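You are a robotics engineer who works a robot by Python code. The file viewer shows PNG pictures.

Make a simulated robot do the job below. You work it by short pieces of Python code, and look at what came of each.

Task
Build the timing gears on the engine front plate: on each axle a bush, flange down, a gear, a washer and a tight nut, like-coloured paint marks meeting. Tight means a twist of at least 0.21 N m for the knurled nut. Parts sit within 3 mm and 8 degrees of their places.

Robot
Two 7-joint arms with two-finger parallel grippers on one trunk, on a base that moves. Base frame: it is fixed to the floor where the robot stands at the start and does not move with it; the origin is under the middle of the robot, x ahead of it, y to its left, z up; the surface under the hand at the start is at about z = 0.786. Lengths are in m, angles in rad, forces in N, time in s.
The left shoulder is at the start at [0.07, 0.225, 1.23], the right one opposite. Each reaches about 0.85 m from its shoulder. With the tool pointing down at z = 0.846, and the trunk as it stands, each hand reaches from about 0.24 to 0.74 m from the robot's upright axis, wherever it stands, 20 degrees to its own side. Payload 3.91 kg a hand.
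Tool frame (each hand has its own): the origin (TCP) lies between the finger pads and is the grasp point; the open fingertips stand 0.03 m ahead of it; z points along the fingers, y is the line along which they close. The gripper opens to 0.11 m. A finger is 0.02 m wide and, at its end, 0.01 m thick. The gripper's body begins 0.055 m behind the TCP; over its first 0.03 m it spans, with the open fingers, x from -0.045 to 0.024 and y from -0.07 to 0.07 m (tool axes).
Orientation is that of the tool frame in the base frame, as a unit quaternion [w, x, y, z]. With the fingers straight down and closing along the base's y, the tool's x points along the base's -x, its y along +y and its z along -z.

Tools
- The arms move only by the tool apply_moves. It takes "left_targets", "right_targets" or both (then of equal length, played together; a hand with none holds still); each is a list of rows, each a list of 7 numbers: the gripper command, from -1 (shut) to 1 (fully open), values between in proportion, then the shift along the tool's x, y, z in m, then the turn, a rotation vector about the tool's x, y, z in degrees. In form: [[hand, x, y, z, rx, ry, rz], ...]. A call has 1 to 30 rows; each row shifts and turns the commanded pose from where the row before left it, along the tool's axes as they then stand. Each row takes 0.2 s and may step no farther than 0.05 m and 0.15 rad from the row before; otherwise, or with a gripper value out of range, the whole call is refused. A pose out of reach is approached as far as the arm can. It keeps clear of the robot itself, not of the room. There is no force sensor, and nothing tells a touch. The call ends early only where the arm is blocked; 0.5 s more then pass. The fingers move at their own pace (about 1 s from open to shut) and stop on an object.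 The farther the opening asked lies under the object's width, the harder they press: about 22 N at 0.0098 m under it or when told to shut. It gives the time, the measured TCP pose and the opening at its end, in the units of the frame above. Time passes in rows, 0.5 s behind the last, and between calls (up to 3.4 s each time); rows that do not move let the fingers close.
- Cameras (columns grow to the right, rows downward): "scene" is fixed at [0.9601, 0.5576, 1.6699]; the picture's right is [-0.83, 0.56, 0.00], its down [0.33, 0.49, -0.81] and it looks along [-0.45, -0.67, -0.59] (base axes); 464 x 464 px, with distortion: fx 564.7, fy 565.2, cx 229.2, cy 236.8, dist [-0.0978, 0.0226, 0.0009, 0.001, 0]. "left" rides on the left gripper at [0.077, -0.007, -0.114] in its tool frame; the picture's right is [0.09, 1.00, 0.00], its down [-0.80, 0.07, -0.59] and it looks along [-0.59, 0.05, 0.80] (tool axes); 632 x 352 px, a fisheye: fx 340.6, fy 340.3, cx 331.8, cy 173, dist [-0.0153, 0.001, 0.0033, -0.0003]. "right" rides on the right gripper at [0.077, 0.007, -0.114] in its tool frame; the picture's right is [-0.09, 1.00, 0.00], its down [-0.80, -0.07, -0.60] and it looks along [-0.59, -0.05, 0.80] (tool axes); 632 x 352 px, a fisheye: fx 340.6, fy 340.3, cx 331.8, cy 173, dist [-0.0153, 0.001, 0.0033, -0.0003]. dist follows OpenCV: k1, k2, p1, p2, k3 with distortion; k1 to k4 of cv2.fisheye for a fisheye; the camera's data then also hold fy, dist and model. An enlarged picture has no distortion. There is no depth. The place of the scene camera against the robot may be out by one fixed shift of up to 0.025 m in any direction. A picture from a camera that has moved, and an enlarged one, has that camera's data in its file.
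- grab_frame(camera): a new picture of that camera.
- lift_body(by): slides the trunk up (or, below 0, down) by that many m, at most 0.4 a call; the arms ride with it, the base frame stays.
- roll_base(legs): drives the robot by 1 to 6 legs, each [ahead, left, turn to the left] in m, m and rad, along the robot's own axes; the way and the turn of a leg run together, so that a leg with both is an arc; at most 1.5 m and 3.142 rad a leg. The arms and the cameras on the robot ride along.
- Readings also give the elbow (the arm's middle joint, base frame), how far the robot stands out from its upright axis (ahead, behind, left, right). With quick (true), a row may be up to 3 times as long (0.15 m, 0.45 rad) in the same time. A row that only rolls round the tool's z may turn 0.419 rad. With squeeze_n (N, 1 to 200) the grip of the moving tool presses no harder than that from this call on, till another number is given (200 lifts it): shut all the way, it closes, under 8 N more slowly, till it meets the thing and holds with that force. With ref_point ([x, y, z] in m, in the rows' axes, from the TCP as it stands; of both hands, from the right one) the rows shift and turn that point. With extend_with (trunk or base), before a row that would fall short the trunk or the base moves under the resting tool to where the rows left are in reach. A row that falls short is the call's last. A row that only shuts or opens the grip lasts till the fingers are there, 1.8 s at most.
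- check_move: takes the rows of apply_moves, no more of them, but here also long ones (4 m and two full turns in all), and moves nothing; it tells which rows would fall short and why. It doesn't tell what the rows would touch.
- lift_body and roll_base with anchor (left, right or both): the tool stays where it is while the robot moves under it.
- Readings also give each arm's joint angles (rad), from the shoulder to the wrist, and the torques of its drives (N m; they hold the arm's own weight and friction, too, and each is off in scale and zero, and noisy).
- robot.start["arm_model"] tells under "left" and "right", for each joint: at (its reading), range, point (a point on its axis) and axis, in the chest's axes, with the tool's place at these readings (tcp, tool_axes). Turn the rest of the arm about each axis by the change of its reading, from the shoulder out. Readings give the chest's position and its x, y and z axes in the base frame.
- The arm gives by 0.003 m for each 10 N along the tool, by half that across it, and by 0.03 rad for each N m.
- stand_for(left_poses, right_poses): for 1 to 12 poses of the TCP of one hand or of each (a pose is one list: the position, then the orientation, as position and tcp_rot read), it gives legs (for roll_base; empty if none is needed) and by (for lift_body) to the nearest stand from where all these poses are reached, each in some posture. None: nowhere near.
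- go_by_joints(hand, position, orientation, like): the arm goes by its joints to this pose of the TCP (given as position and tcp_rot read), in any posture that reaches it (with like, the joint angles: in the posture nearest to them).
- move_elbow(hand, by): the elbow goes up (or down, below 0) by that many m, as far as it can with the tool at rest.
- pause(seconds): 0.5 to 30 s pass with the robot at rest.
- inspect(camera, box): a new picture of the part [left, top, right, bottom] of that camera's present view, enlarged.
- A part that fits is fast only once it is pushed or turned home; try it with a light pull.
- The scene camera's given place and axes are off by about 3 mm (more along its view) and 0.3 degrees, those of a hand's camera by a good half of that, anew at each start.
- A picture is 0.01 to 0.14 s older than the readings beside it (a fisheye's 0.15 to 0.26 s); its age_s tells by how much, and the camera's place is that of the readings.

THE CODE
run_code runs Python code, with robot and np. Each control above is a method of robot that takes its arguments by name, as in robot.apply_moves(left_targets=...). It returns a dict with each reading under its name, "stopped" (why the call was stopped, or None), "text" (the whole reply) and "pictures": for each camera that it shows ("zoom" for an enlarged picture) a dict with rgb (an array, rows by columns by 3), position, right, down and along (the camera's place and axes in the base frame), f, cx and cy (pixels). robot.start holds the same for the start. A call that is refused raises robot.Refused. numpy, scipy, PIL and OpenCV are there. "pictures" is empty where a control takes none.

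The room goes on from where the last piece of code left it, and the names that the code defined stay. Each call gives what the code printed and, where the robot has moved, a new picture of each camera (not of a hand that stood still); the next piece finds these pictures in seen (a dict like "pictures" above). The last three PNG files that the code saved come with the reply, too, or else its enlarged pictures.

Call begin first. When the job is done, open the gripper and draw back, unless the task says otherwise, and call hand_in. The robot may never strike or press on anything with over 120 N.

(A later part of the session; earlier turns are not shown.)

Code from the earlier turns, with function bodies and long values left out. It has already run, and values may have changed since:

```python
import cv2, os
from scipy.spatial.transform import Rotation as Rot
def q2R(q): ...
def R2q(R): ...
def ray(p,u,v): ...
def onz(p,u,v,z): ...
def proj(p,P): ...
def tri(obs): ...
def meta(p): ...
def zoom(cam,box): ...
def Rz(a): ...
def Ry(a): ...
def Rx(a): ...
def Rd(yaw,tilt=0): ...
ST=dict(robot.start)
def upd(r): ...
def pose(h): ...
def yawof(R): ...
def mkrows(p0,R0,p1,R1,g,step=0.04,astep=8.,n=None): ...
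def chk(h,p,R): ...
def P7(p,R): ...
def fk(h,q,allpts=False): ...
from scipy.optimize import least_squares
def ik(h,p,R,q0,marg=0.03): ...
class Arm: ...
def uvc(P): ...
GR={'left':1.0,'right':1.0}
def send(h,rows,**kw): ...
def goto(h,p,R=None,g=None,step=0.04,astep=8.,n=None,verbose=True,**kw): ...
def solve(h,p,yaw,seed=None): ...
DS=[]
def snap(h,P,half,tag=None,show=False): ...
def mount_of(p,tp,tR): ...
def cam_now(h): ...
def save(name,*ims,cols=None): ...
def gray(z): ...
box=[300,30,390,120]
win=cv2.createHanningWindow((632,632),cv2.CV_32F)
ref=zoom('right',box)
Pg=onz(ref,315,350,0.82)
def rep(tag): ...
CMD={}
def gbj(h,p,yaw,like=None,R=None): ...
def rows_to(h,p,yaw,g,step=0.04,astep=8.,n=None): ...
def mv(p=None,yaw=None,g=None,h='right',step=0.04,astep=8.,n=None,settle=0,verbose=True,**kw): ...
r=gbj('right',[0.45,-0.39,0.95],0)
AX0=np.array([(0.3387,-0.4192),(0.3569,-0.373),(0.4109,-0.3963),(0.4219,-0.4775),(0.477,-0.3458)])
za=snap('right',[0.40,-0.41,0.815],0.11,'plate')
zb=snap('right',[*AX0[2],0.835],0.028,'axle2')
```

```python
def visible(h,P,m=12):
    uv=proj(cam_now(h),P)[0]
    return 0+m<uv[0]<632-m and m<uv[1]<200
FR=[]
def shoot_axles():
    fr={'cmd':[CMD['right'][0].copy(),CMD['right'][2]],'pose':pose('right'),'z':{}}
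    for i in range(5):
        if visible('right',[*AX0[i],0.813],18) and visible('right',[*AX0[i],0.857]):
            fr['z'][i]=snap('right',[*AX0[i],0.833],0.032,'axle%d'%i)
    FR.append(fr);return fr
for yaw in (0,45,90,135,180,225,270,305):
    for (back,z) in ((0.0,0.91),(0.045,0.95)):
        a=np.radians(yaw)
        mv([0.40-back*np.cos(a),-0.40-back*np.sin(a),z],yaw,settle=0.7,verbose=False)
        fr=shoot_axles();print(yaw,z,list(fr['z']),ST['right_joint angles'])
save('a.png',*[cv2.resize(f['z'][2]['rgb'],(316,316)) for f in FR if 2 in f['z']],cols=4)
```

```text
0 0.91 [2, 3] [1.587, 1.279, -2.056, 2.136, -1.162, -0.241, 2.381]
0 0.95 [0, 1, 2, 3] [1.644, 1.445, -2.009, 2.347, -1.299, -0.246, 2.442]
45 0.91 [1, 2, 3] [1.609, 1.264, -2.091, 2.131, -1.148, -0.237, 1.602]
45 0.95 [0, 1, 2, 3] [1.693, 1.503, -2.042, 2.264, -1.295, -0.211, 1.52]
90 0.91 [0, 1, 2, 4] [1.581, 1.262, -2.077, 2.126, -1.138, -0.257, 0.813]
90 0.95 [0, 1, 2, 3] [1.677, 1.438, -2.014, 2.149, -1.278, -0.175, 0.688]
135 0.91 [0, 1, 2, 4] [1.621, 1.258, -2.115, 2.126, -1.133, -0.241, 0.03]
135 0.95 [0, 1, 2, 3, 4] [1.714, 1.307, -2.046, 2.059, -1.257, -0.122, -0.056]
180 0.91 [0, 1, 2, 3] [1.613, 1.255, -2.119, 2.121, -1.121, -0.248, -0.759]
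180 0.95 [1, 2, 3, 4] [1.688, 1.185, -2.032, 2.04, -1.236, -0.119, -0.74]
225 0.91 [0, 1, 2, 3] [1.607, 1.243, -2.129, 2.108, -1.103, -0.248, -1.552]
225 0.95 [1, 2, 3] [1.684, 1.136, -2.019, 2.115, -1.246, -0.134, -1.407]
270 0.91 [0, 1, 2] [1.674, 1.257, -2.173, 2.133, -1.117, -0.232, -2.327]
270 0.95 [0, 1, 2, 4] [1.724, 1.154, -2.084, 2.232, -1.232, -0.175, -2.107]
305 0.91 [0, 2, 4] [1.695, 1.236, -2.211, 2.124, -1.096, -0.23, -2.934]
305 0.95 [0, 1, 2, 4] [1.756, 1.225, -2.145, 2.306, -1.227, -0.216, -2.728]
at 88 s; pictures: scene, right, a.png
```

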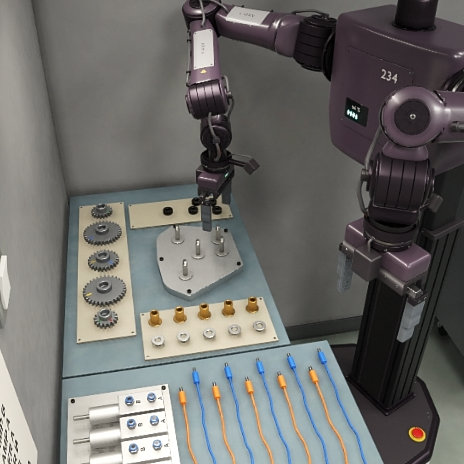

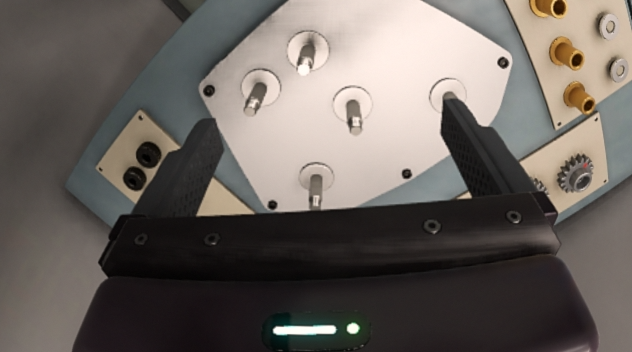

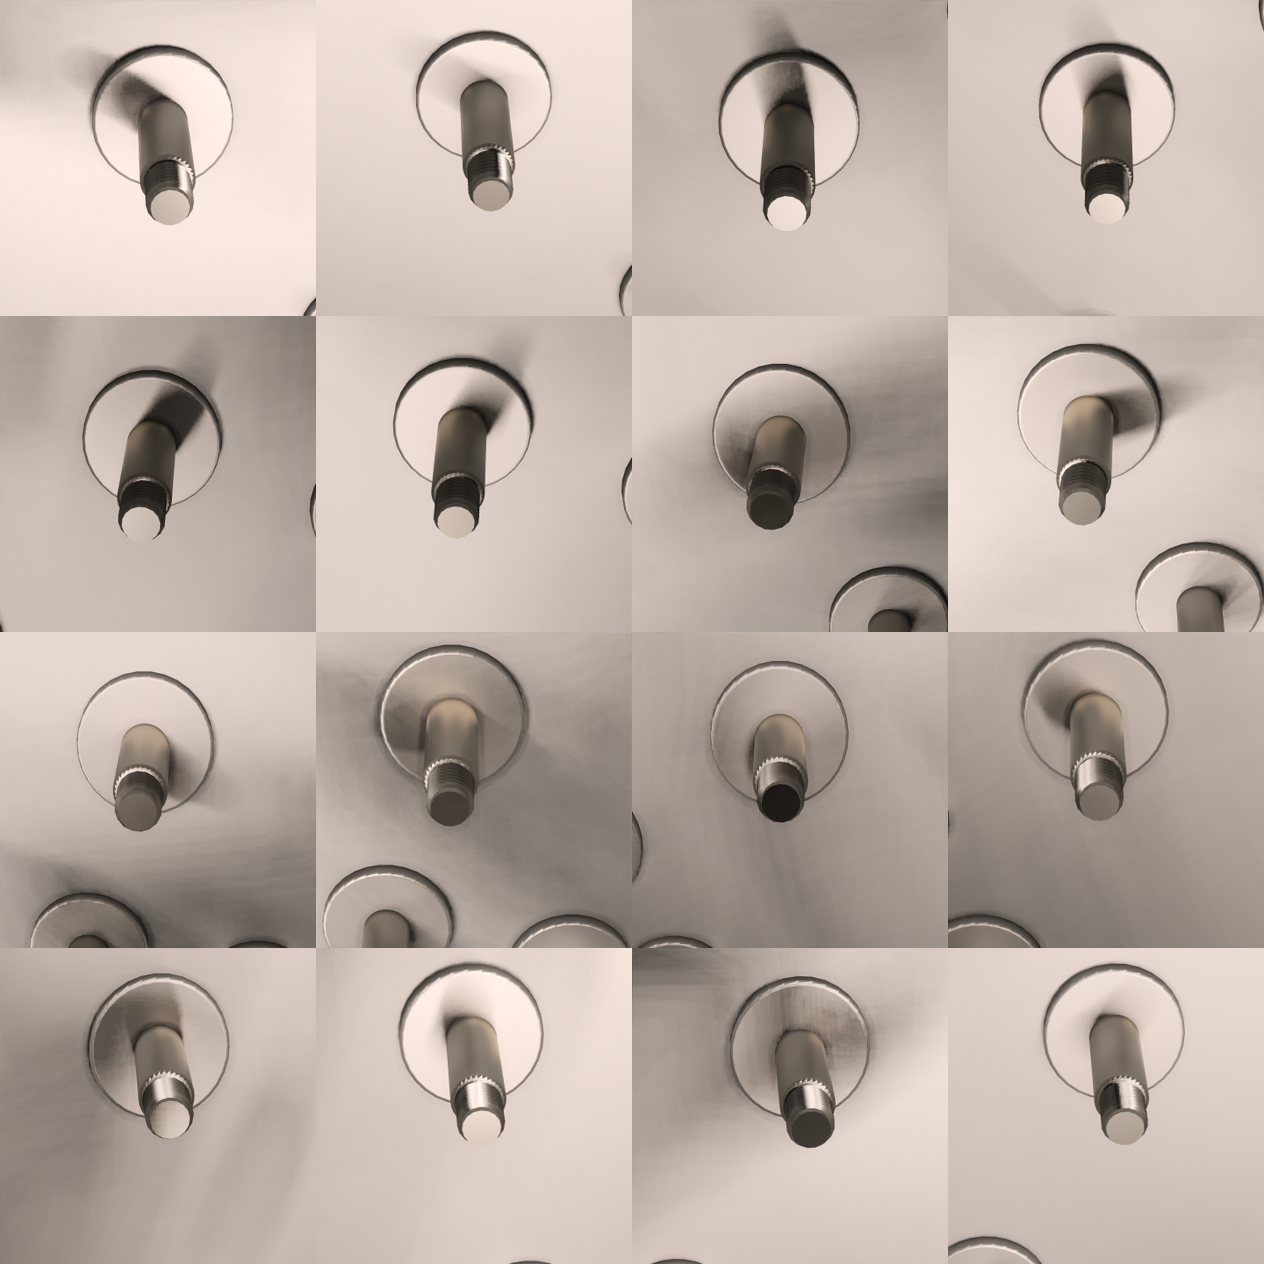

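```python
from scipy.ndimage import map_coordinates, gaussian_filter
def prep(z,sig=1.0):
    key='_g%.1f'%sig
    if key not in z:
        z[key]=gaussian_filter(z['rgb'].astype(np.float32),(sig,sig,0))
    return z[key]
def samp(img,uv):
    sh=uv.shape[:-1];u=uv.reshape(-1,2)
    return np.stack([map_coordinates(img[:,:,c],[u[:,1],u[:,0]],order=1,mode='nearest') for c in range(3)],-1).reshape(*sh,3)
def cpts(z,c,r,arcs=((0,360),),n=120):
    """points of a level circle; angle 0 = the side toward the camera"""
    a0=np.arctan2(z['position'][1]-c[1],z['position'][0]-c[0])
    a=np.concatenate([np.linspace(lo,hi,max(3,int(n*(hi-lo)/360)),endpoint=False) for lo,hi in arcs]);a=a0+np.radians(a)
    e=np.stack([np.cos(a),np.sin(a),0*a],1)
    uv=proj(z,c+r*e);t=proj(z,c+r*(e+1e-3*np.stack([-np.sin(a),np.cos(a),0*a],1)))-uv
    nn=np.stack([t[:,1],-t[:,0]],1);nn/=np.linalg.norm(nn,axis=1)[:,None]
    o=proj(z,c+1.01*r*e)-uv;nn*=np.sign((nn*o).sum(1))[:,None]
    return uv,nn
def edgeval(d,pol):
    if pol==0: return np.linalg.norm(d,axis=-1)/1.732
    return np.maximum(pol*d.mean(-1),0)
def coarse(z,P,circs,rng_=0.005,step=0.0003,sig=2.0):
    img=prep(z,sig);P=np.array(P,float)
    g=np.arange(-rng_,rng_+1e-9,step);DX,DY=np.meshgrid(g,g,indexing='ij');sc=np.zeros(DX.size)
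    off=np.stack([DX.ravel(),DY.ravel(),0*DX.ravel()],1)
    for dz,r,arcs,pol in circs:
        c=P+[0,0,dz];uv,nn=cpts(z,c,r,arcs,60)
        Jx=(cpts(z,c+[1e-3,0,0],r,arcs,60)[0]-uv)*1000;Jy=(cpts(z,c+[0,1e-3,0],r,arcs,60)[0]-uv)*1000
        a0=np.arctan2(z['position'][1]-c[1],z['position'][0]-c[0])
        a=np.concatenate([np.linspace(lo,hi,max(3,int(60*(hi-lo)/360)),endpoint=False) for lo,hi in arcs]);a=a0+np.radians(a)
        X=c+r*np.stack([np.cos(a),np.sin(a),0*a],1)
        U=proj(z,(X[None]+off[:,None]).reshape(-1,3)).reshape(len(off),-1,2)
        d=samp(img,U+nn*sig)-samp(img,U-nn*sig)
        sc+=np.sqrt(edgeval(d,pol)).mean(1)
    k=sc.argmax();return P+off[k],sc[k]
def find_edges(z,c,r,arcs,pol,w,sig=1.0):
    img=prep(z,sig);uv,nn=cpts(z,c,r,arcs)
    s=np.arange(-w,w+0.01,0.25);U=uv[:,None]+nn[:,None]*s[None,:,None]
    e=edgeval(samp(img,U+nn[:,None]*0.75)-samp(img,U-nn[:,None]*0.75),pol)
    k=(e*np.exp(-0.5*(s/(w*0.9))**2)).argmax(1);m=e[np.arange(len(k)),k]
    ok=(k>0)&(k<len(s)-1)&(m>1.5)&(uv.min(1)>3)&(uv[:,0]<img.shape[1]-4)&(uv[:,1]<img.shape[0]-4)
    return U[np.arange(len(k)),k][ok],len(k)
def back(z,uv,zz):
    d=((uv[:,:1]-z['cx'])/z['f'])*z['right']+((uv[:,1:]-z['cy'])/z['f'])*z['down']+z['along']
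    return z['position']+d*((zz-z['position'][2])/d[:,2:])
def fitcirc(z,c,r,arcs=((0,360),),pol=0,ws=(6,3,2),fixr=False):
    c=np.array(c,float)
    for w in ws:
        E,n=find_edges(z,c,r,arcs,pol,w)
        if len(E)<8: return c,r,9.,0.
        X=back(z,E,c[2])[:,:2]*1000
        f=lambda x:np.linalg.norm(X-x[:2],axis=1)-(r*1000 if fixr else x[2])
        s=least_squares(f,[c[0]*1000,c[1]*1000,r*1000][:2 if fixr else 3],loss='cauchy',f_scale=0.07)
        c=np.array([s.x[0]/1000,s.x[1]/1000,c[2]]);r=r if fixr else s.x[2]/1000
    return c,r,float(np.median(np.abs(s.fun))),float((np.abs(s.fun)<0.13).sum()/n)
def draw(z,circs,col=(255,0,0),im=None):
    im=(z['rgb'] if im is None else im).copy()
    for c,r in circs:
        uv,_=cpts(z,np.array(c,float),r,n=48)
        for u,v in uv: cv2.circle(im,(int(round(u*16)),int(round(v*16))),16,col,-1,cv2.LINE_AA,4)
    return im
z=FR[0]['z'][2]
print(onz(z,324,107,0.813),onz(z,188,240,0.813),onz(z,463,240,0.813),onz(z,305,415,0.857),onz(z,372,415,0.857))
DISC=((-150,150),)
ims=[]
for k,fr in enumerate(FR):
    fr['obs']={}
    for i,z in fr['z'].items():
        c1,_=coarse(z,[*AX0[i],0.813],[(0,0.0145,DISC,-1)],0.006)
        c1,r1,m1,f1=fitcirc(z,c1,0.0145,DISC,-1)
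        c2,_=coarse(z,c1+[0,0,0.044],[(0,0.0031,((0,360),),0)],0.002,0.00015)
        c2,r2,m2,f2=fitcirc(z,c2,0.0031,ws=(4,3,2))
        fr['obs'][i]=(c1,r1,f1,c2,r2,f2)
        print(k,i,(c1[:2]*1000).round(2),'%.2f %.2f'%(r1*1000,f1),(c2[:2]*1000).round(2),'%.2f %.2f'%(r2*1000,f2))
        if i==2 and k%3==0: ims.append(draw(z,[(c1,r1),(c2,r2)]))
save('a.png',*ims)
```

```text
[ 0.3938 -0.3929  0.813 ] [ 0.4076 -0.4094  0.813 ] [ 0.4104 -0.3781  0.813 ] [ 0.4085 -0.397   0.857 ] [ 0.4091 -0.3905  0.857 ]
0 2 [ 409.4  -393.42] 15.43 0.67 [ 408.6  -392.77] 3.48 0.41
0 3 [ 419.99 -473.14] 15.55 0.83 [ 422.12 -471.95] 2.84 0.57
1 0 [ 337.7  -418.23] 15.42 0.69 [ 338.1  -417.09] 3.11 0.64
1 1 [ 356.69 -373.7 ] 15.48 0.94 [ 355.88 -373.71] 3.73 1.00
1 2 [ 409.33 -395.55] 15.59 0.93 [ 408.16 -394.7 ] 3.45 0.40
1 3 [ 419.82 -475.09] 15.58 0.85 [ 418.92 -474.61] 3.75 0.96
2 1 [ 359.64 -376.12] 15.31 0.79 [ 359.13 -376.93] 3.68 1.00
2 2 [ 411.91 -397.8 ] 15.34 0.95 [ 410.83 -398.35] 3.69 1.00
2 3 [ 421.97 -476.43] 15.44 0.91 [ 421.01 -475.39] 3.54 0.38
3 0 [ 341.43 -420.72] 15.49 0.88 [ 340.92 -421.05] 3.75 1.00
3 1 [ 360.25 -375.76] 15.49 0.88 [ 359.58 -376.37] 3.75 1.00
3 2 [ 413.11 -397.82] 15.56 0.90 [ 412.2  -398.25] 3.75 1.00
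3 3 [ 423.31 -477.36] 15.63 0.89 [ 422.54 -477.45] 3.75 0.97
4 0 [ 344.12 -418.94] 15.59 1.00 [ 345.08 -419.03] 3.24 0.43
4 1 [ 362.41 -374.93] 15.50 0.62 [ 362.06 -376.45] 3.36 0.34
4 2 [ 415.33 -396.17] 15.62 1.00 [ 415.   -397.16] 3.72 0.93
4 4 [ 478.34 -348.37] 14.74 0.46 [ 478.13 -349.05] 3.73 1.00
5 0 [ 343.24 -421.45] 15.68 0.88 [ 343.19 -422.3 ] 3.71 0.82
5 1 [ 361.91 -376.39] 15.77 0.99 [ 361.2  -378.05] 3.40 0.34
5 2 [ 415.12 -398.54] 15.56 0.89 [ 414.68 -399.36] 3.76 0.99
5 3 [ 425.39 -478.41] 15.51 0.94 [ 424.68 -477.99] 3.12 0.65
6 0 [ 345.55 -417.52] 15.01 0.62 [ 346.82 -417.9 ] 3.70 0.95
6 1 [ 364.19 -372.43] 15.20 0.62 [ 364.68 -373.03] 3.04 0.48
6 2 [ 417.19 -394.29] 15.66 1.00 [ 417.26 -395.21] 3.72 0.90
6 4 [ 480.81 -345.69] 15.67 1.00 [ 480.41 -346.95] 3.74 0.97
7 0 [ 345.87 -418.39] 15.42 0.41 [ 347.73 -418.46] 3.20 0.52
7 1 [ 365.22 -372.8 ] 15.99 0.49 [ 365.78 -374.19] 3.45 0.54
7 2 [ 417.42 -396.35] 15.04 0.47 [ 418.12 -396.36] 3.62 0.51
7 3 [ 428.52 -474.75] 15.57 0.79 [ 428.72 -475.13] 3.73 1.00
7 4 [ 481.6  -346.29] 15.71 1.00 [ 483.66 -346.15] 2.89 0.31
8 0 [ 345.55 -414.28] 15.64 0.98 [ 347.11 -414.45] 3.61 0.50
8 1 [ 363.39 -371.39] 14.46 0.33 [ 365.23 -370.47] 3.71 0.94
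8 2 [ 416.82 -391.67] 15.62 1.00 [ 417.19 -392.33] 3.71 0.67
8 3 [ 427.02 -470.67] 15.56 1.00 [ 427.14 -469.6 ] 3.61 0.43
9 1 [ 365.01 -368.43] 15.65 0.76 [ 366.36 -368.86] 3.66 0.47
9 2 [ 415.58 -399.22] 14.51 0.18 [ 415.49 -399.54] 4.88 0.15
9 3 [ 428.71 -470.35] 15.62 0.80 [ 429.14 -469.3 ] 3.53 0.39
9 4 [ 482.2  -341.82] 15.61 0.89 [ 481.7  -342.81] 3.58 0.37
10 0 [ 343.91 -412.8 ] 15.68 0.63 [ 345.57 -412.09] 3.67 0.95
10 1 [ 362.46 -368.06] 15.59 0.91 [ 363.92 -367.37] 3.41 0.36
10 2 [ 415.87 -389.88] 14.61 0.44 [ 415.07 -388.88] 3.47 0.42
10 3 [ 417.05 -473.13] 14.24 0.19 [ 416.61 -471.78] 6.76 0.14
11 1 [ 360.98 -366.96] 15.87 0.93 [ 362.51 -366.29] 3.49 0.36
11 2 [ 414.32 -389.07] 15.77 0.94 [ 414.56 -388.04] 3.57 0.40
11 3 [ 426.96 -483.27] 14.35 0.14 [18143.96  6007.6 ] 18872.21 0.00
12 0 [ 340.26 -412.27] 15.76 0.95 [ 341.99 -410.79] 3.71 0.47
12 1 [ 359.37 -367.67] 15.44 0.49 [ 360.31 -366.66] 3.41 0.44
12 2 [ 411.63 -389.54] 15.42 0.77 [ 412.27 -388.79] 3.27 0.66
13 0 [ 340.01 -411.71] 15.56 0.67 [ 340.69 -410.69] 3.74 0.84
13 1 [ 358.72 -366.33] 15.74 0.95 [ 359.6  -365.04] 3.53 0.42
13 2 [ 411.77 -388.5 ] 15.50 0.87 [ 411.95 -387.58] 3.74 0.92
13 4 [ 475.34 -339.39] 15.59 0.97 [ 475.07 -339.06] 3.74 0.97
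14 0 [ 338.18 -414.5 ] 15.59 0.93 [ 337.87 -413.01] 3.55 0.43
14 2 [ 409.15 -391.36] 15.36 0.69 [ 409.41 -390.11] 3.54 0.47
14 4 [ 472.2  -343.31] 15.52 0.99 [ 470.62 -342.2 ] 3.38 0.34
15 0 [ 337.17 -413.11] 15.54 0.97 [ 337.35 -412.1 ] 3.75 0.99
15 1 [ 355.91 -368.02] 15.47 0.76 [ 355.93 -367.27] 3.76 1.00
15 2 [ 408.77 -389.82] 15.62 0.94 [ 407.75 -388.21] 3.45 0.45
15 4 [ 472.14 -340.93] 15.55 0.84 [ 472.05 -342.5 ] 3.09 0.33
at 88 s; pictures: a.png
```

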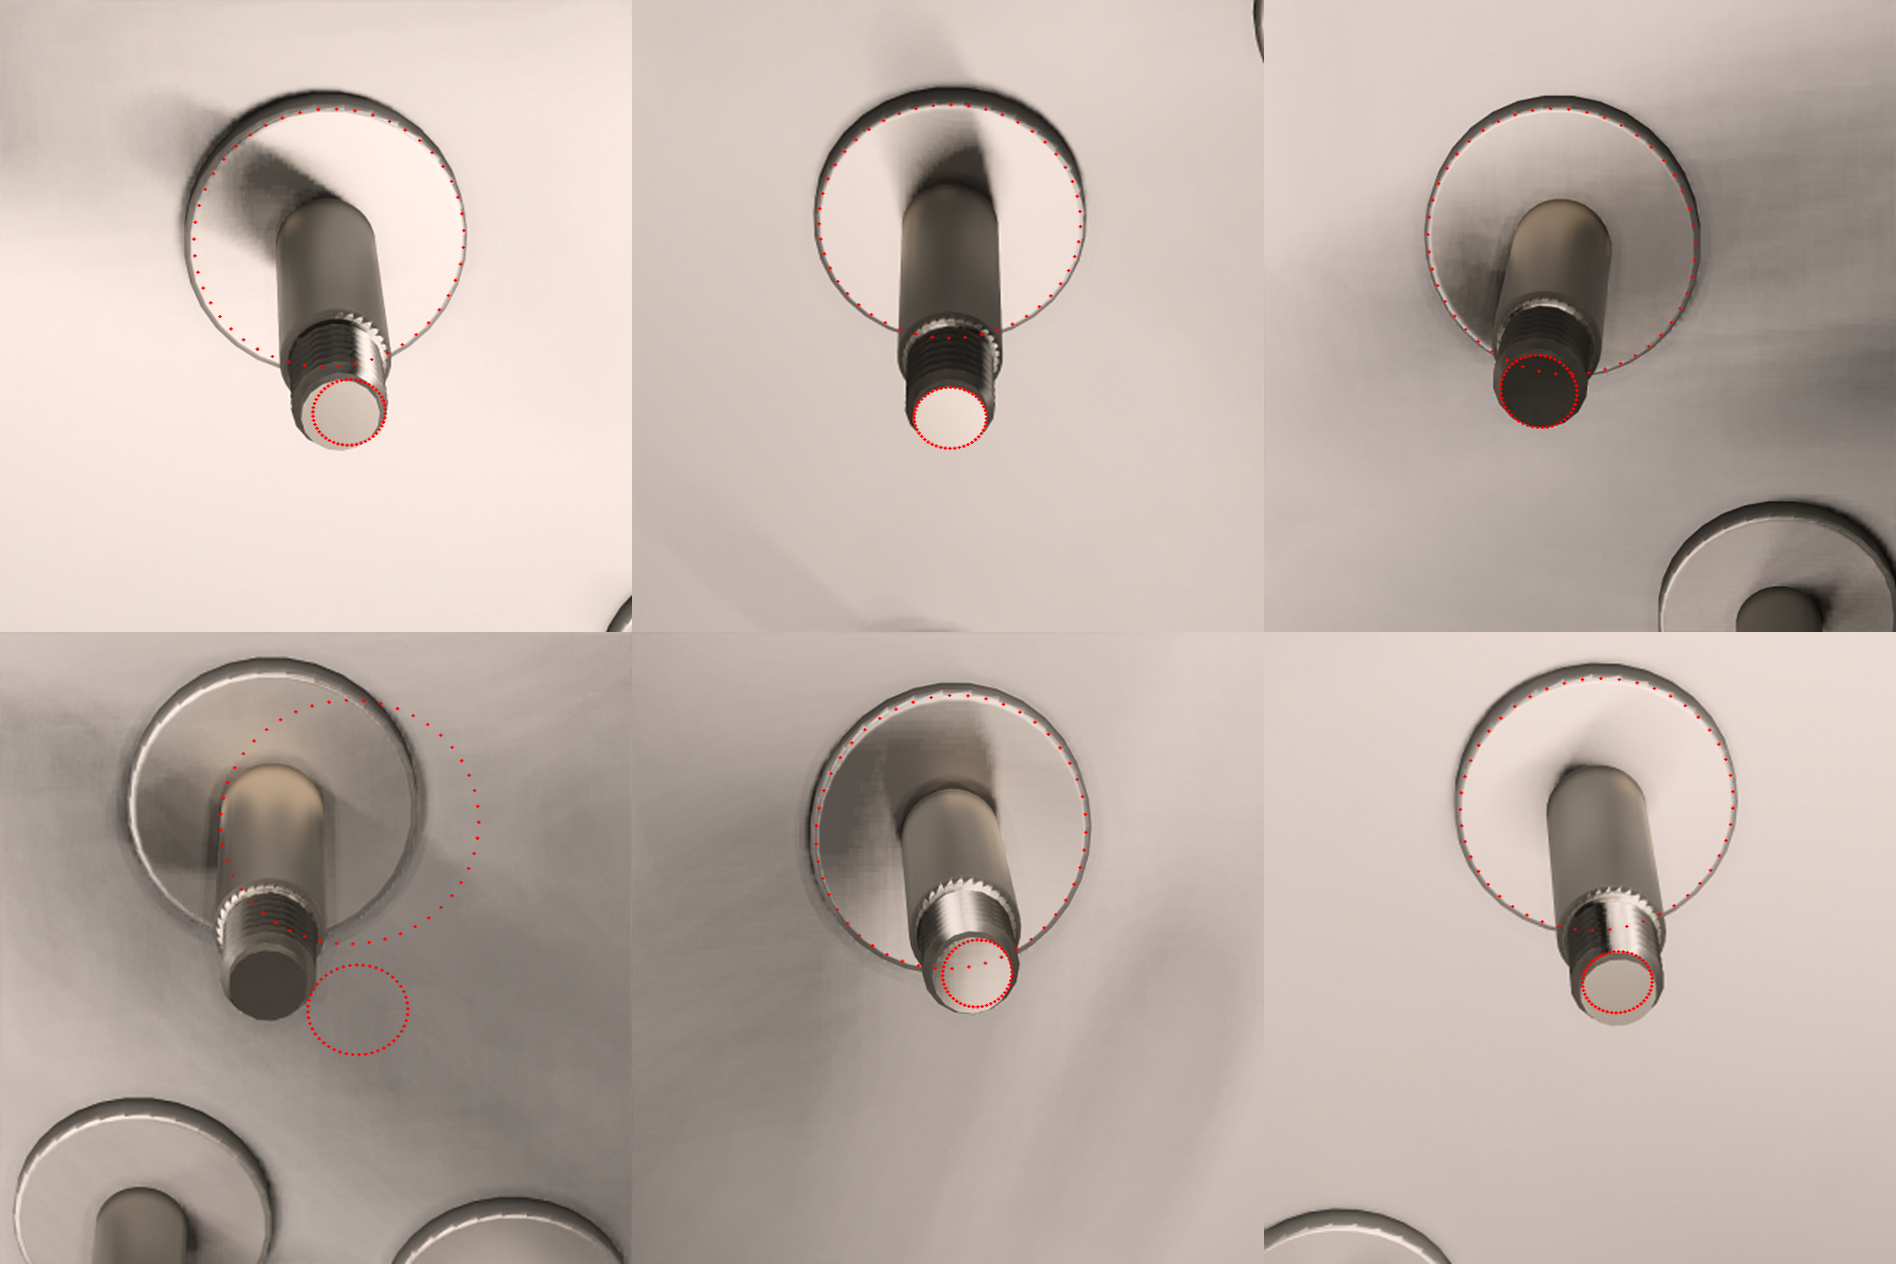

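```python
AX0=AX0+[0.002,0.003]
for k,fr in enumerate(FR):
    fr['obs']={}
    for i,z in fr['z'].items():
        c1,_=coarse(z,[*AX0[i],0.813],[(0,0.0156,DISC,-1),(0.0445,0.00373,((0,360),),0)],0.009,0.0004)
        c1,_=coarse(z,c1,[(0,0.0156,DISC,-1)],0.002,0.0002,1.5)
        c1,r1,m1,f1=fitcirc(z,c1,0.0156,DISC,-1,ws=(4,3,2))
        c2,_=coarse(z,c1+[0,0,0.044],[(0,0.00373,((0,360),),0)],0.0022,0.00012,1.5)
        c2,r2,m2,f2=fitcirc(z,c2,0.00373,ws=(3,2))
        fr['obs'][i]=(c1,r1,f1,c2,r2,f2)
print([ (round(o[2],2),round(o[5],2)) for fr in FR for o in fr['obs'].values()])
def CM(z): return np.stack([z['right'],z['down'],z['along']],1)
def orth(C):
    U,_,V=np.linalg.svd(C);return U@V
# nominal mount from readings
ts=[];Cs=[]
for fr in FR:
    z=list(fr['z'].values())[0];t,C=mount_of(z,*fr['pose']);ts.append(t);Cs.append(C)
TN=np.mean(ts,0);CN=orth(np.mean(Cs,0));print('nominal mount',TN,np.std(ts,0),CN)
TN=np.array([0.077,0.007,-0.114])
nF=len(FR)
def unpack(x): return x[:3],x[3:6],x[6:16].reshape(5,2),x[16],x[17],x[18],x[19],x[20:].reshape(nF,6)
def res(x,split=False):
    dt,dr,A,zd,zt,rd,rt,F=unpack(x);out=[];oo=[];pp=[]
    Ct=Rot.from_rotvec(dr/1000).as_matrix()@CN
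    for k,fr in enumerate(FR):
        z=list(fr['z'].values())[0]
        p=fr['cmd'][0]+F[k,:3]/1000;R=Rot.from_rotvec(F[k,3:]/1000).as_matrix()@Rd(fr['cmd'][1])
        pp+=list((p-fr['pose'][0])*1000/0.7)+list(Rot.from_matrix(R@fr['pose'][1].T).as_rotvec()*1000/1.6)
        pp+=list((p+R@TN-z['position'])*1000/0.7)+list(Rot.from_matrix(R@CN@orth(CM(z)).T).as_rotvec()*1000/1.2)
        pp+=list(F[k,:3]/1.0)+list(F[k,3:]/3.)
        o=p+R@(TN+dt/1000);C=R@Ct
        for i,(c1,r1,f1,c2,r2,f2) in fr['obs'].items():
            z=fr['z'][i]
            for c,r,f,zz,rr,sg,sr in((c1,r1,f1,zd,rd,0.08,0.06),(c2,r2,f2,zt,rt,0.04,0.02)):
                if f<0.8: continue
                d=C@(CM(z).T@(c-z['position']));s=(zz/1000-o[2])/d[2]
                X=o+d*s
                oo+=list((X[:2]*1000-A[i])/sg)+[(r*s*1000-rr)/sr]
    if split: return np.array(oo),np.array(pp)
    return np.r_[oo,pp,dt/3,dr/5]
x0=np.r_[np.zeros(6),AX0.ravel()*1000,813,857,15.6,3.73,np.zeros(nF*6)]
sol=least_squares(res,x0,loss='soft_l1',f_scale=2,x_scale=1.0,max_nfev=25)
dt,dr,A,zd,zt,rd,rt,F=unpack(sol.x);sd=np.sqrt(np.diag(np.linalg.inv(sol.jac.T@sol.jac)))
print('dt',dt,sd[:3],'dr',dr,sd[3:6]);print(A,zd,zt,rd,rt,sd[16:20]);print(F.round(2));oo,pp=res(sol.x,True);print(oo.std(),pp.reshape(nF,-1).std(0))
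```

```text
[(0.91, 0.97), (0.92, 0.43), (0.86, 0.94), (0.89, 1.0), (0.96, 0.96), (0.92, 0.96), (0.85, 1.0), (0.96, 1.0), (0.99, 0.94), (0.94, 1.0), (0.98, 1.0), (0.99, 1.0), (0.99, 0.96), (1.0, 0.8), (0.91, 0.96), (1.0, 0.93), (0.77, 1.0), (0.99, 0.95), (0.99, 0.97), (0.97, 0.99), (1.0, 1.0), (0.92, 0.96), (0.97, 0.93), (1.0, 0.91), (1.0, 0.97), (0.95, 0.94), (0.97, 0.95), (1.0, 0.96), (1.0, 1.0), (1.0, 0.15), (0.99, 0.9), (0.92, 0.94), (1.0, 0.83), (1.0, 0.93), (0.92, 0.91), (1.0, 0.95), (0.95, 0.97), (1.0, 0.98), (0.99, 0.95), (0.9, 0.97), (0.95, 1.0), (0.19, 0.77), (0.96, 0.65), (0.95, 0.95), (0.97, 0.97), (0.95, 0.87), (0.85, 1.0), (0.91, 1.0), (0.92, 0.84), (0.94, 0.96), (0.93, 0.93), (1.0, 0.96), (0.93, 1.0), (0.81, 0.9), (0.99, 0.96), (0.91, 0.99), (0.93, 1.0), (0.98, 0.97), (0.88, 0.36)]
nominal mount [ 0.0769  0.0065 -0.1139] [0.0009 0.0007 0.001 ] [[-0.0883 -0.8008 -0.5924]
 [ 0.9961 -0.0708 -0.0528]
 [ 0.0004 -0.5947  0.8039]]
dt [0.358  0.6143 0.34  ] [0.4406 0.3907 3.0039] dr [-5.6415 -1.2834 -0.6969] [0.3635 0.4617 3.6907]
[[ 339.4332 -416.8566]
 [ 358.9244 -370.0359]
 [ 414.0154 -392.9431]
 [ 424.8121 -475.8511]
 [ 480.3643 -342.2004]] 802.8830745742364 847.0719158866847 16.33531429956254 3.93392778776685 [3.1672 3.1136 0.0688 0.0167]
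[[-1.06 -2.22  2.41 -1.68  3.81 -0.93]
 [-1.56 -0.95  0.85 -2.01  3.23 -2.25]
 [ 0.02 -0.38  0.   -1.2   5.53 -3.2 ]
 [-1.43 -0.08 -0.85 -1.65  5.41 -2.9 ]
 [ 0.15 -0.31 -0.7  -4.83 -0.15 -2.29]
 [-0.84  0.63  0.1  -4.66 -0.46 -2.83]
 [ 0.34 -0.47  0.02 -2.33  3.27 -2.48]
 [-0.05  0.62 -0.16 -2.71  3.5  -3.29]
 [ 0.11 -0.82 -0.17 -3.98  2.13 -3.13]
 [ 0.94  0.63 -0.79 -3.56  2.8  -3.04]
 [ 1.18  0.38 -1.24  0.96  2.12  0.14]
 [ 0.2  -0.8  -0.14 -0.8   2.39  0.33]
 [-1.18 -1.29 -1.31  0.68  1.54 -1.86]
 [-0.   -1.3  -1.18  0.23  2.66 -1.92]
 [ 0.42 -0.29 -2.84 -0.86  2.54  3.  ]
 [ 0.83 -1.3  -1.06 -0.97  2.68  1.71]]
0.9463114492079948 [0.673  0.9372 0.9473 0.6951 0.837  0.8878 0.7776 0.7573 0.8811 0.4727 0.5369 0.7915 0.8216 0.7955 1.0938 0.5721 0.5137 0.6133]
at 88 s; pictures: none, as the robot has not moved
```

```python
TC=TN+dt/1000;CC=Rot.from_rotvec(dr/1000).as_matrix()@CN
AX=A/1000;ZD=zd/1000;ZT=zt/1000;RDISC=rd/1000;RTIP=rt/1000
def fuse(z,cmd=None):
    if 'raw' in z: return z
    z['raw']={k:z[k].copy() for k in('position','right','down','along')}
    Rc=orth(CM(z))@CN.T;R=orth(0.6*Rc+0.4*z['tR'])
    p=0.5*(z['position']-R@TN)+0.5*z['tp']
    if cmd is not None and np.linalg.norm(cmd-p)<0.003: p=0.8*p+0.2*cmd
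    z['p']=p;z['R']=R;z['position']=p+R@TC;C=R@CC;z['right'],z['down'],z['along']=C.T
    return z
def look(P,half,tag=None):
    z=snap('right',P,half,tag);z['cmd']=CMD['right'][0].copy();z['yaw']=CMD['right'][2];z['w']=ST['right_gripper_width']
    return fuse(z,z['cmd'])
def lookbox(box,tag=None):
    z=zoom('right',box);z['tp'],z['tR']=pose('right');z['cmd']=CMD['right'][0].copy();z['yaw']=CMD['right'][2];z['w']=ST['right_gripper_width'];DS.append(z)
    return fuse(z,z['cmd'])
def toolcam(z):
    o=dict(z);o['position']=TC.copy();o['right'],o['down'],o['along']=CC.T;return o
def gw(w): return float(np.clip(w/0.11*2-1,-1,1))
mv([0.45,-0.33,0.93],23,verbose=False)
mv([0.50,-0.225,0.90],23,settle=0.5)
FZ=[]
for w in (0.11,0.06,0.03):
    mv(g=gw(w),settle=0.7);FZ.append(lookbox([180,40,490,200]))
print(ST['right_joint angles'])
save('a.png',*FZ)
```

```text
right cmd [ 0.5   -0.225  0.9  ] yaw 23.0 err mm [ 1.1  1.2 -1.2] rot [-0.02  0.11  0.18] w 0.1102 t 98.0
right cmd [ 0.5   -0.225  0.9  ] yaw 23.0 err mm [ 1.1  1.3 -1.2] rot [-0.02  0.11  0.18] w 0.1102 t 99.0
right cmd [ 0.5   -0.225  0.9  ] yaw 23.0 err mm [ 2.1  1.5 -2.2] rot [-0.18  0.31  0.18] w 0.0604 t 100.7
right cmd [ 0.5   -0.225  0.9  ] yaw 23.0 err mm [ 2.6  1.4 -1.8] rot [-0.18  0.31  0.18] w 0.0304 t 102.4
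[1.393, 0.579, -1.791, 1.702, -1.278, -0.187, 2.279]
at 102 s; pictures: scene, right, a.png
```

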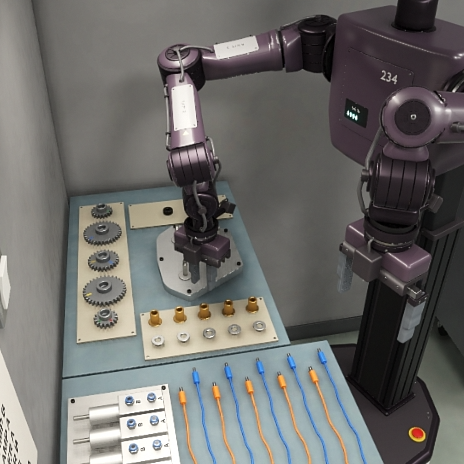

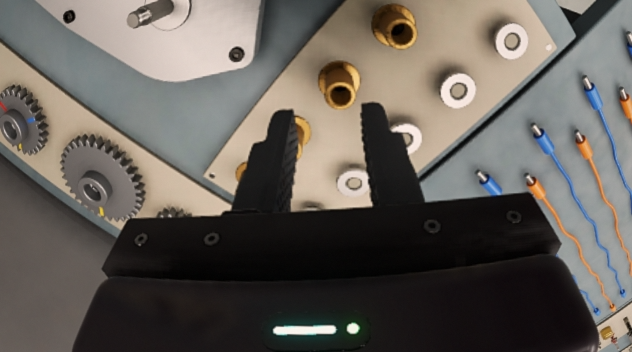

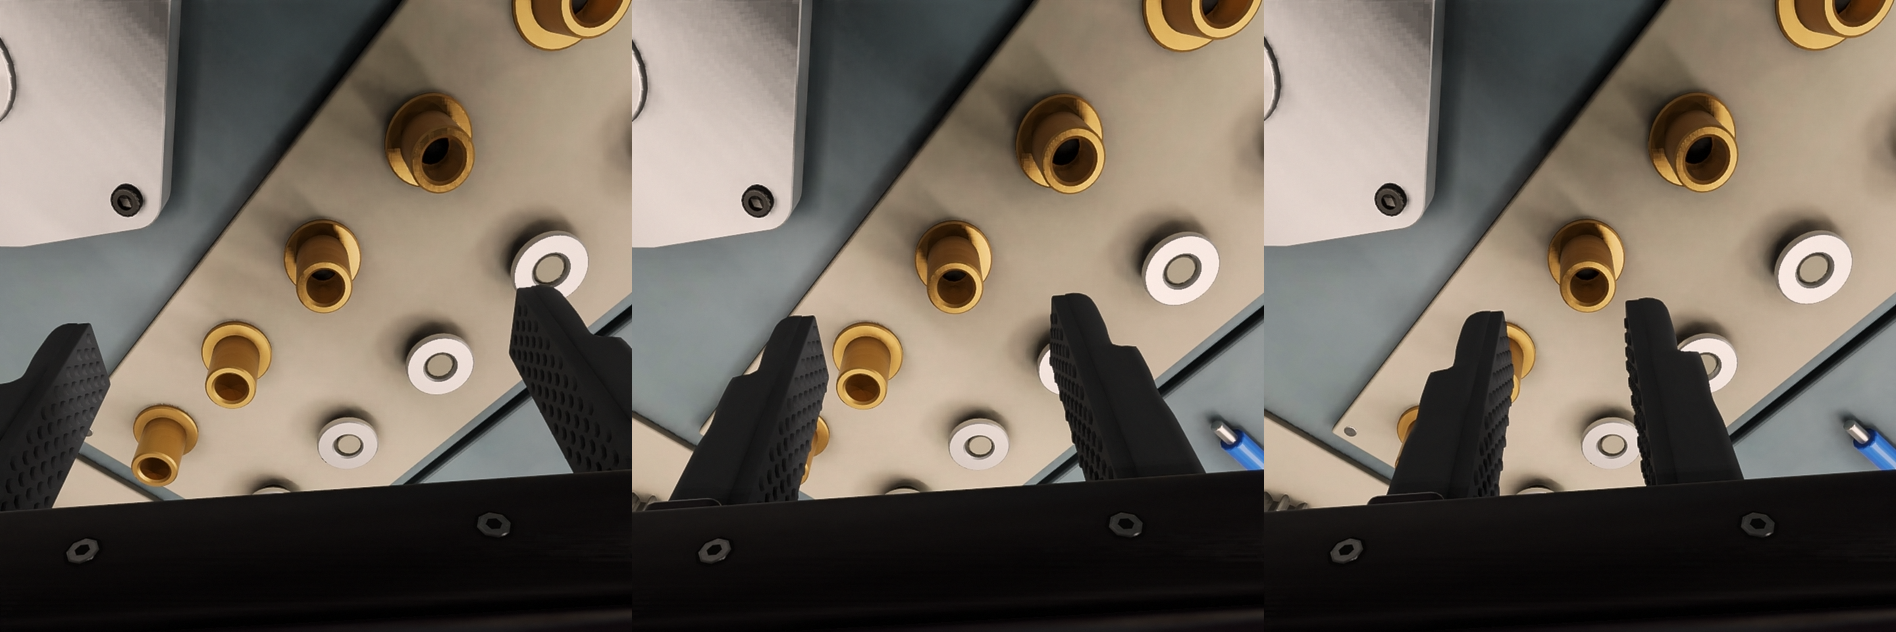

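```python
for sgn,pts in((-1,[(91,323),(182,316),(239,311)]),(1,[(517,289),(419,296),(362,300)])):
    obs=[]
    for z,uv in zip(FZ,pts):
        o=toolcam(z);o['position']=o['position']-[0,sgn*z['w']/2,0];obs.append((o,*uv))
    print(tri(obs))
B0=np.array([onz(FZ[2],1707-1264,162,0.813),onz(FZ[2],1587-1264,286,0.813),onz(FZ[0],231,386,0.813),onz(FZ[0],155,465,0.813)])
B0=np.vstack([2*B0[0]-B0[1],B0]);print(B0)
W0=np.array([onz(FZ[2],1813-1264,270,0.795),onz(FZ[0],440,366,0.795),onz(FZ[0],349,444,0.795)]);print(W0)
W0=np.vstack([2*W0[0]-W0[1],W0,2*W0[2]-W0[1]])
BZ=[];WZ=[]
mv(g=1,verbose=False)
for yaw in (23,113,203,293):
    a=np.radians(yaw)
    mv([B0[2,0]-0.015*np.cos(a),B0[2,1]-0.015*np.sin(a),0.865],yaw,settle=0.7)
    BZ.append(look(B0[2]-[0,0,0.012],0.025))
for yaw in (293,203,113,23):
    a=np.radians(yaw)
    mv([W0[2,0]-0.015*np.cos(a),W0[2,1]-0.015*np.sin(a),0.865],yaw,settle=0.7)
    WZ.append(look(W0[2],0.022))
save('a.png',*BZ,cols=2);save('b.png',*WZ,cols=2)
```

```text
(array([ 0.0084, -0.0009,  0.0329]), [0.00010662625308282982, 0.0001853412248258515, 0.00010355666285561052])
(array([0.0087, 0.0012, 0.0323]), [0.00026636116589169037, 0.00014545928948514025, 0.00024452621665840997])
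[[ 0.408  -0.1703  0.813 ]
 [ 0.4581 -0.1923  0.813 ]
 [ 0.5082 -0.2144  0.813 ]
 [ 0.5573 -0.2356  0.813 ]
 [ 0.6065 -0.257   0.813 ]]
[[ 0.4829 -0.1329  0.795 ]
 [ 0.5326 -0.1541  0.795 ]
 [ 0.5831 -0.1757  0.795 ]]
right cmd [ 0.4944 -0.2203  0.865 ] yaw 23.0 err mm [ 2.  -0.4 -1.1] rot [-0.14  0.09  0.32] w 0.1101 t 105.3
right cmd [ 0.5141 -0.2282  0.865 ] yaw 113.0 err mm [ 0.6  0.6 -2.2] rot [-0.13  0.22  0.41] w 0.1101 t 108.8
right cmd [ 0.522  -0.2085  0.865 ] yaw 203.0 err mm [-0.   1.1 -2.2] rot [-0.05  0.22  0.18] w 0.1101 t 112.3
right cmd [ 0.5024 -0.2006  0.865 ] yaw 293.0 err mm [-0.1 -1.  -4.4] rot [0.06 0.1  0.1 ] w 0.1101 t 115.8
right cmd [ 0.5268 -0.1403  0.865 ] yaw 293.0 err mm [-0.1 -0.  -3. ] rot [0.06 0.1  0.1 ] w 0.1101 t 117.3
right cmd [ 0.5465 -0.1482  0.865 ] yaw 203.0 err mm [-0.3  0.  -3.4] rot [ 0.02 -0.11  0.07] w 0.1101 t 120.9
right cmd [ 0.5385 -0.1679  0.865 ] yaw 113.0 err mm [-1.   1.2 -1.2] rot [0.  0.  0.1] w 0.1101 t 124.4
right cmd [ 0.5188 -0.1599  0.865 ] yaw 23.0 err mm [ 0.9  0.9 -2.6] rot [0.09 0.14 0.32] w 0.1101 t 127.9
at 128 s; pictures: scene, right, a.png, b.png
```

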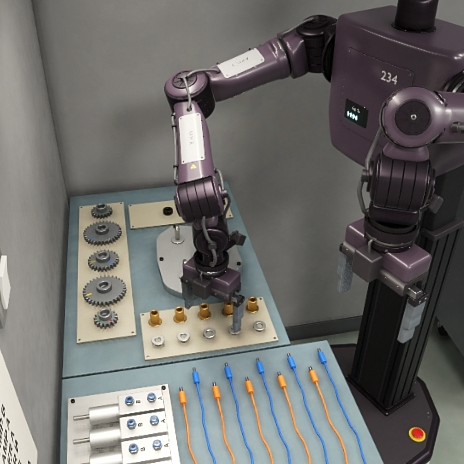

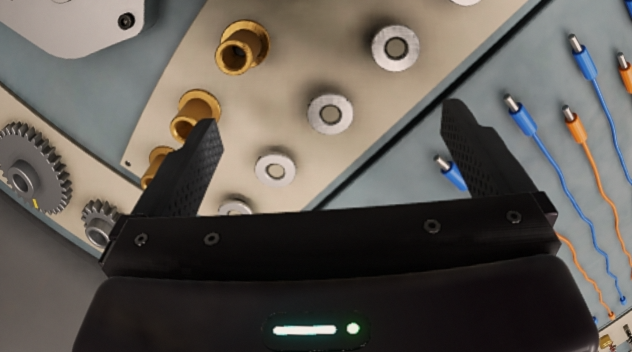

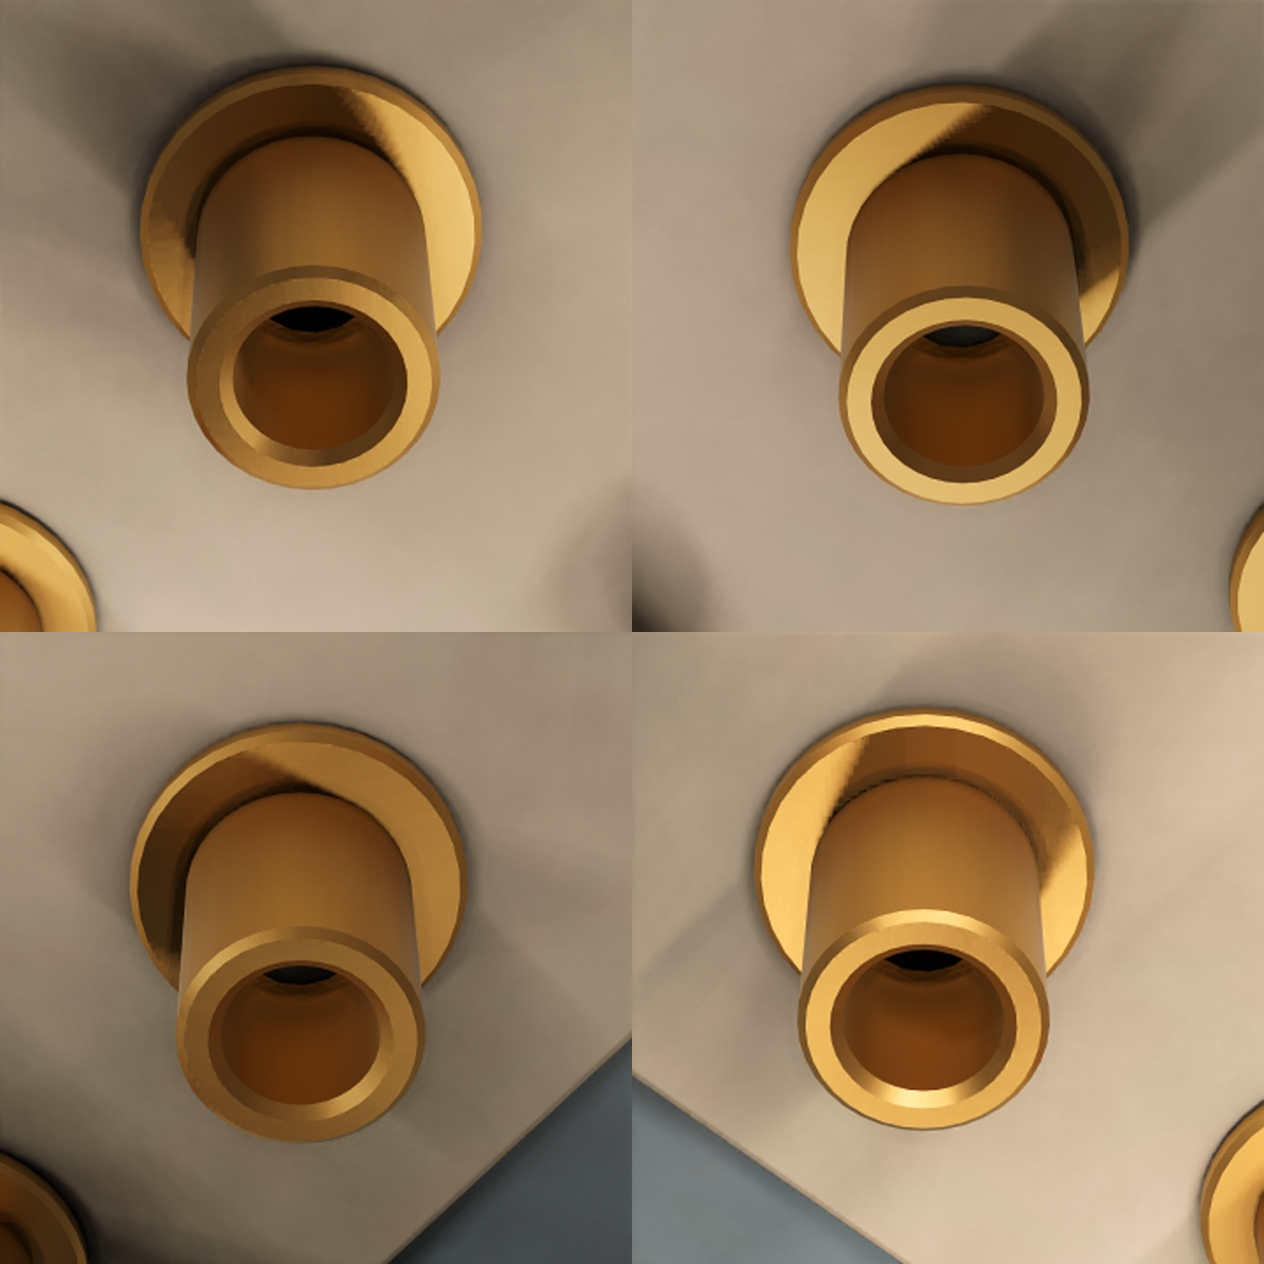

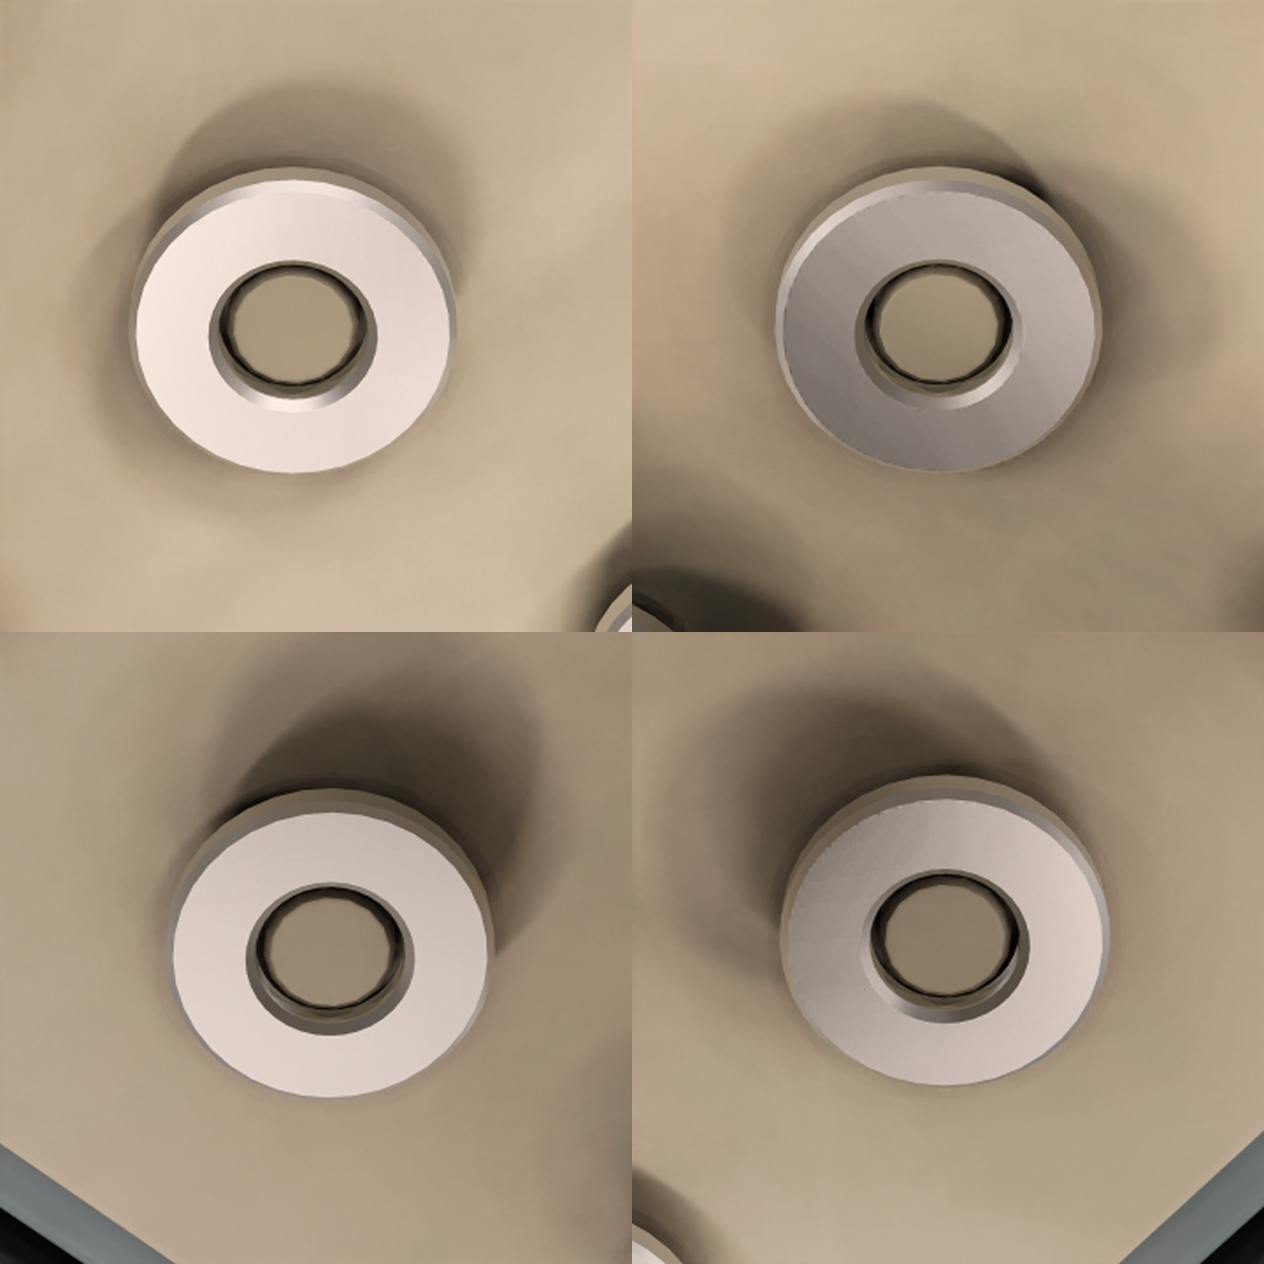

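```python
TIPZ=0.0326
def multi(zs,cs,rs):
    X,e=tri([(z,*proj(z,c)[0]) for z,c in zip(zs,cs)])
    rr=[r*(z['position'][2]-X[2])/(z['position'][2]-c[2]) for z,c,r in zip(zs,cs,rs)]
    return X,np.round(np.array(e)*1000,2),np.round(np.array(rr)*1000,2)
def autoc(z,P,r,arcs=((0,360),),pol=0,rng_=0.003):
    c,_=coarse(z,P,[(0,r,arcs,pol)],rng_,max(rng_/15,0.0001),1.5)
    return fitcirc(z,c,r,arcs,pol,ws=(4,3,2))
def radial(z,c,r0,r1,arcs=((0,360),),st=0.00005):
    img=prep(z);rs=np.arange(r0,r1,st);v=[]
    for r in rs:
        uv,nn=cpts(z,c,r,arcs);v.append(np.sqrt(edgeval(samp(img,uv+nn*.75)-samp(img,uv-nn*.75),0)).mean())
    v=np.array(v);k=[i for i in range(1,len(v)-1) if v[i]>v[i-1] and v[i]>=v[i+1] and v[i]>1.5]
    return [(round(rs[i]*1000,2),round(v[i],1)) for i in k]
z=BZ[1];c=onz(z,964-632,401,0.813)
print('top ring',np.linalg.norm(onz(z,846-632,399,.813)-onz(z,1082-632,399,.813))/2,np.linalg.norm(onz(z,871-632,399,.813)-onz(z,1057-632,399,.813))/2)
px=[(314,383),(332,400),(300,403),(292,393)]
o=[fitcirc(z,onz(z,*p,0.813),0.0088,ws=(5,3,2)) for z,p in zip(BZ,px)];print(o)
print('bush top',multi(BZ,[a[0] for a in o],[a[1] for a in o]))
print('rad',radial(BZ[1],o[1][0],0.005,0.011,((60,120),(-120,-60))))
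px=[(311,234),(328,250),(299,257),(293,240)]
o2=[autoc(z,onz(z,*p,0.79),0.0139,((-110,110),),0,0.0015) for z,p in zip(BZ,px)];print(o2)
print('flange',multi(BZ,[a[0] for a in o2],[a[1] for a in o2]))
print('rad',radial(BZ[1],o2[1][0],0.008,0.016,((60,110),(-110,-60))))
px=[(293,334),(307,333),(330,325),(313,312)]
o3=[autoc(z,onz(z,*p,0.795),0.0115,rng_=0.001) for z,p in zip(WZ,px)];print(o3)
print('washer',multi(WZ,[a[0] for a in o3],[a[1] for a in o3]))
print('rad',radial(WZ[2],o3[2][0],0.003,0.014,((80,100),(-100,-80))))
save('a.png',draw(BZ[0],[o[0][:2],o2[0][:2]]),draw(BZ[1],[o[1][:2],o2[1][:2]]),draw(WZ[2],[o3[2][:2]]))
```

```text
top ring 0.009391844224741106 0.007402045821137461
[(array([ 0.5075, -0.2147,  0.813 ]), np.float64(0.009316733317629406), 0.009532057267419347, 0.925), (array([ 0.5061, -0.2136,  0.813 ]), np.float64(0.009330056983868365), 0.008462158301313139, 1.0), (array([ 0.506 , -0.2148,  0.813 ]), np.float64(0.009284516344595891), 0.0071353109716749685, 0.975), (array([ 0.5074, -0.2156,  0.813 ]), np.float64(0.009245654005607338), 0.004142259325131903, 0.9916666666666667)]
bush top (array([ 0.5068, -0.2147,  0.8146]), array([0.33, 0.35, 0.22, 0.3 ]), array([9.22, 9.24, 9.19, 9.15]))
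rad [(np.float64(6.3), np.float32(2.0)), (np.float64(7.4), np.float32(6.8)), (np.float64(9.35), np.float32(6.4)), (np.float64(9.95), np.float32(3.9))]
[(array([ 0.5061, -0.2152,  0.79  ]), np.float64(0.014101788782661459), 0.0069717415722578835, 1.0), (array([ 0.5066, -0.215 ,  0.79  ]), np.float64(0.014107546853638806), 0.007585879365004544, 1.0), (array([ 0.5074, -0.2143,  0.79  ]), np.float64(0.014044422175838399), 0.0022298454327707162, 1.0), (array([ 0.507 , -0.2143,  0.79  ]), np.float64(0.014004863753567277), 0.001845458009691825, 1.0)]
flange (array([ 0.5068, -0.2147,  0.7889]), array([0.33, 0.36, 0.25, 0.36]), array([14.19, 14.19, 14.13, 14.09]))
rad [(np.float64(9.8), np.float32(3.7)), (np.float64(10.95), np.float32(1.6)), (np.float64(14.1), np.float32(4.7)), (np.float64(14.8), np.float32(3.2))]
[(array([ 0.5328, -0.1567,  0.795 ]), np.float64(0.013313946066747486), 0.007673018776289453, 0.44166666666666665), (array([ 0.5308, -0.1551,  0.795 ]), np.float64(0.013280971139880346), 0.016792810750398957, 0.6083333333333333), (array([ 0.5308, -0.1532,  0.795 ]), np.float64(0.01340864504085745), 0.010799560662767327, 1.0), (array([ 0.5317, -0.1547,  0.795 ]), np.float64(0.012331424609275832), 0.02942040916632216, 0.23333333333333334)]
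washer (array([ 0.5316, -0.1549,  0.7974]), array([1.  , 0.42, 0.58, 0.93]), array([13.14, 13.11, 13.23, 12.17]))
rad [(np.float64(5.05), np.float32(4.4)), (np.float64(6.0), np.float32(3.0)), (np.float64(6.4), np.float32(4.2)), (np.float64(7.25), np.float32(6.6)), (np.float64(13.4), np.float32(5.7))]
at 128 s; pictures: a.png
```

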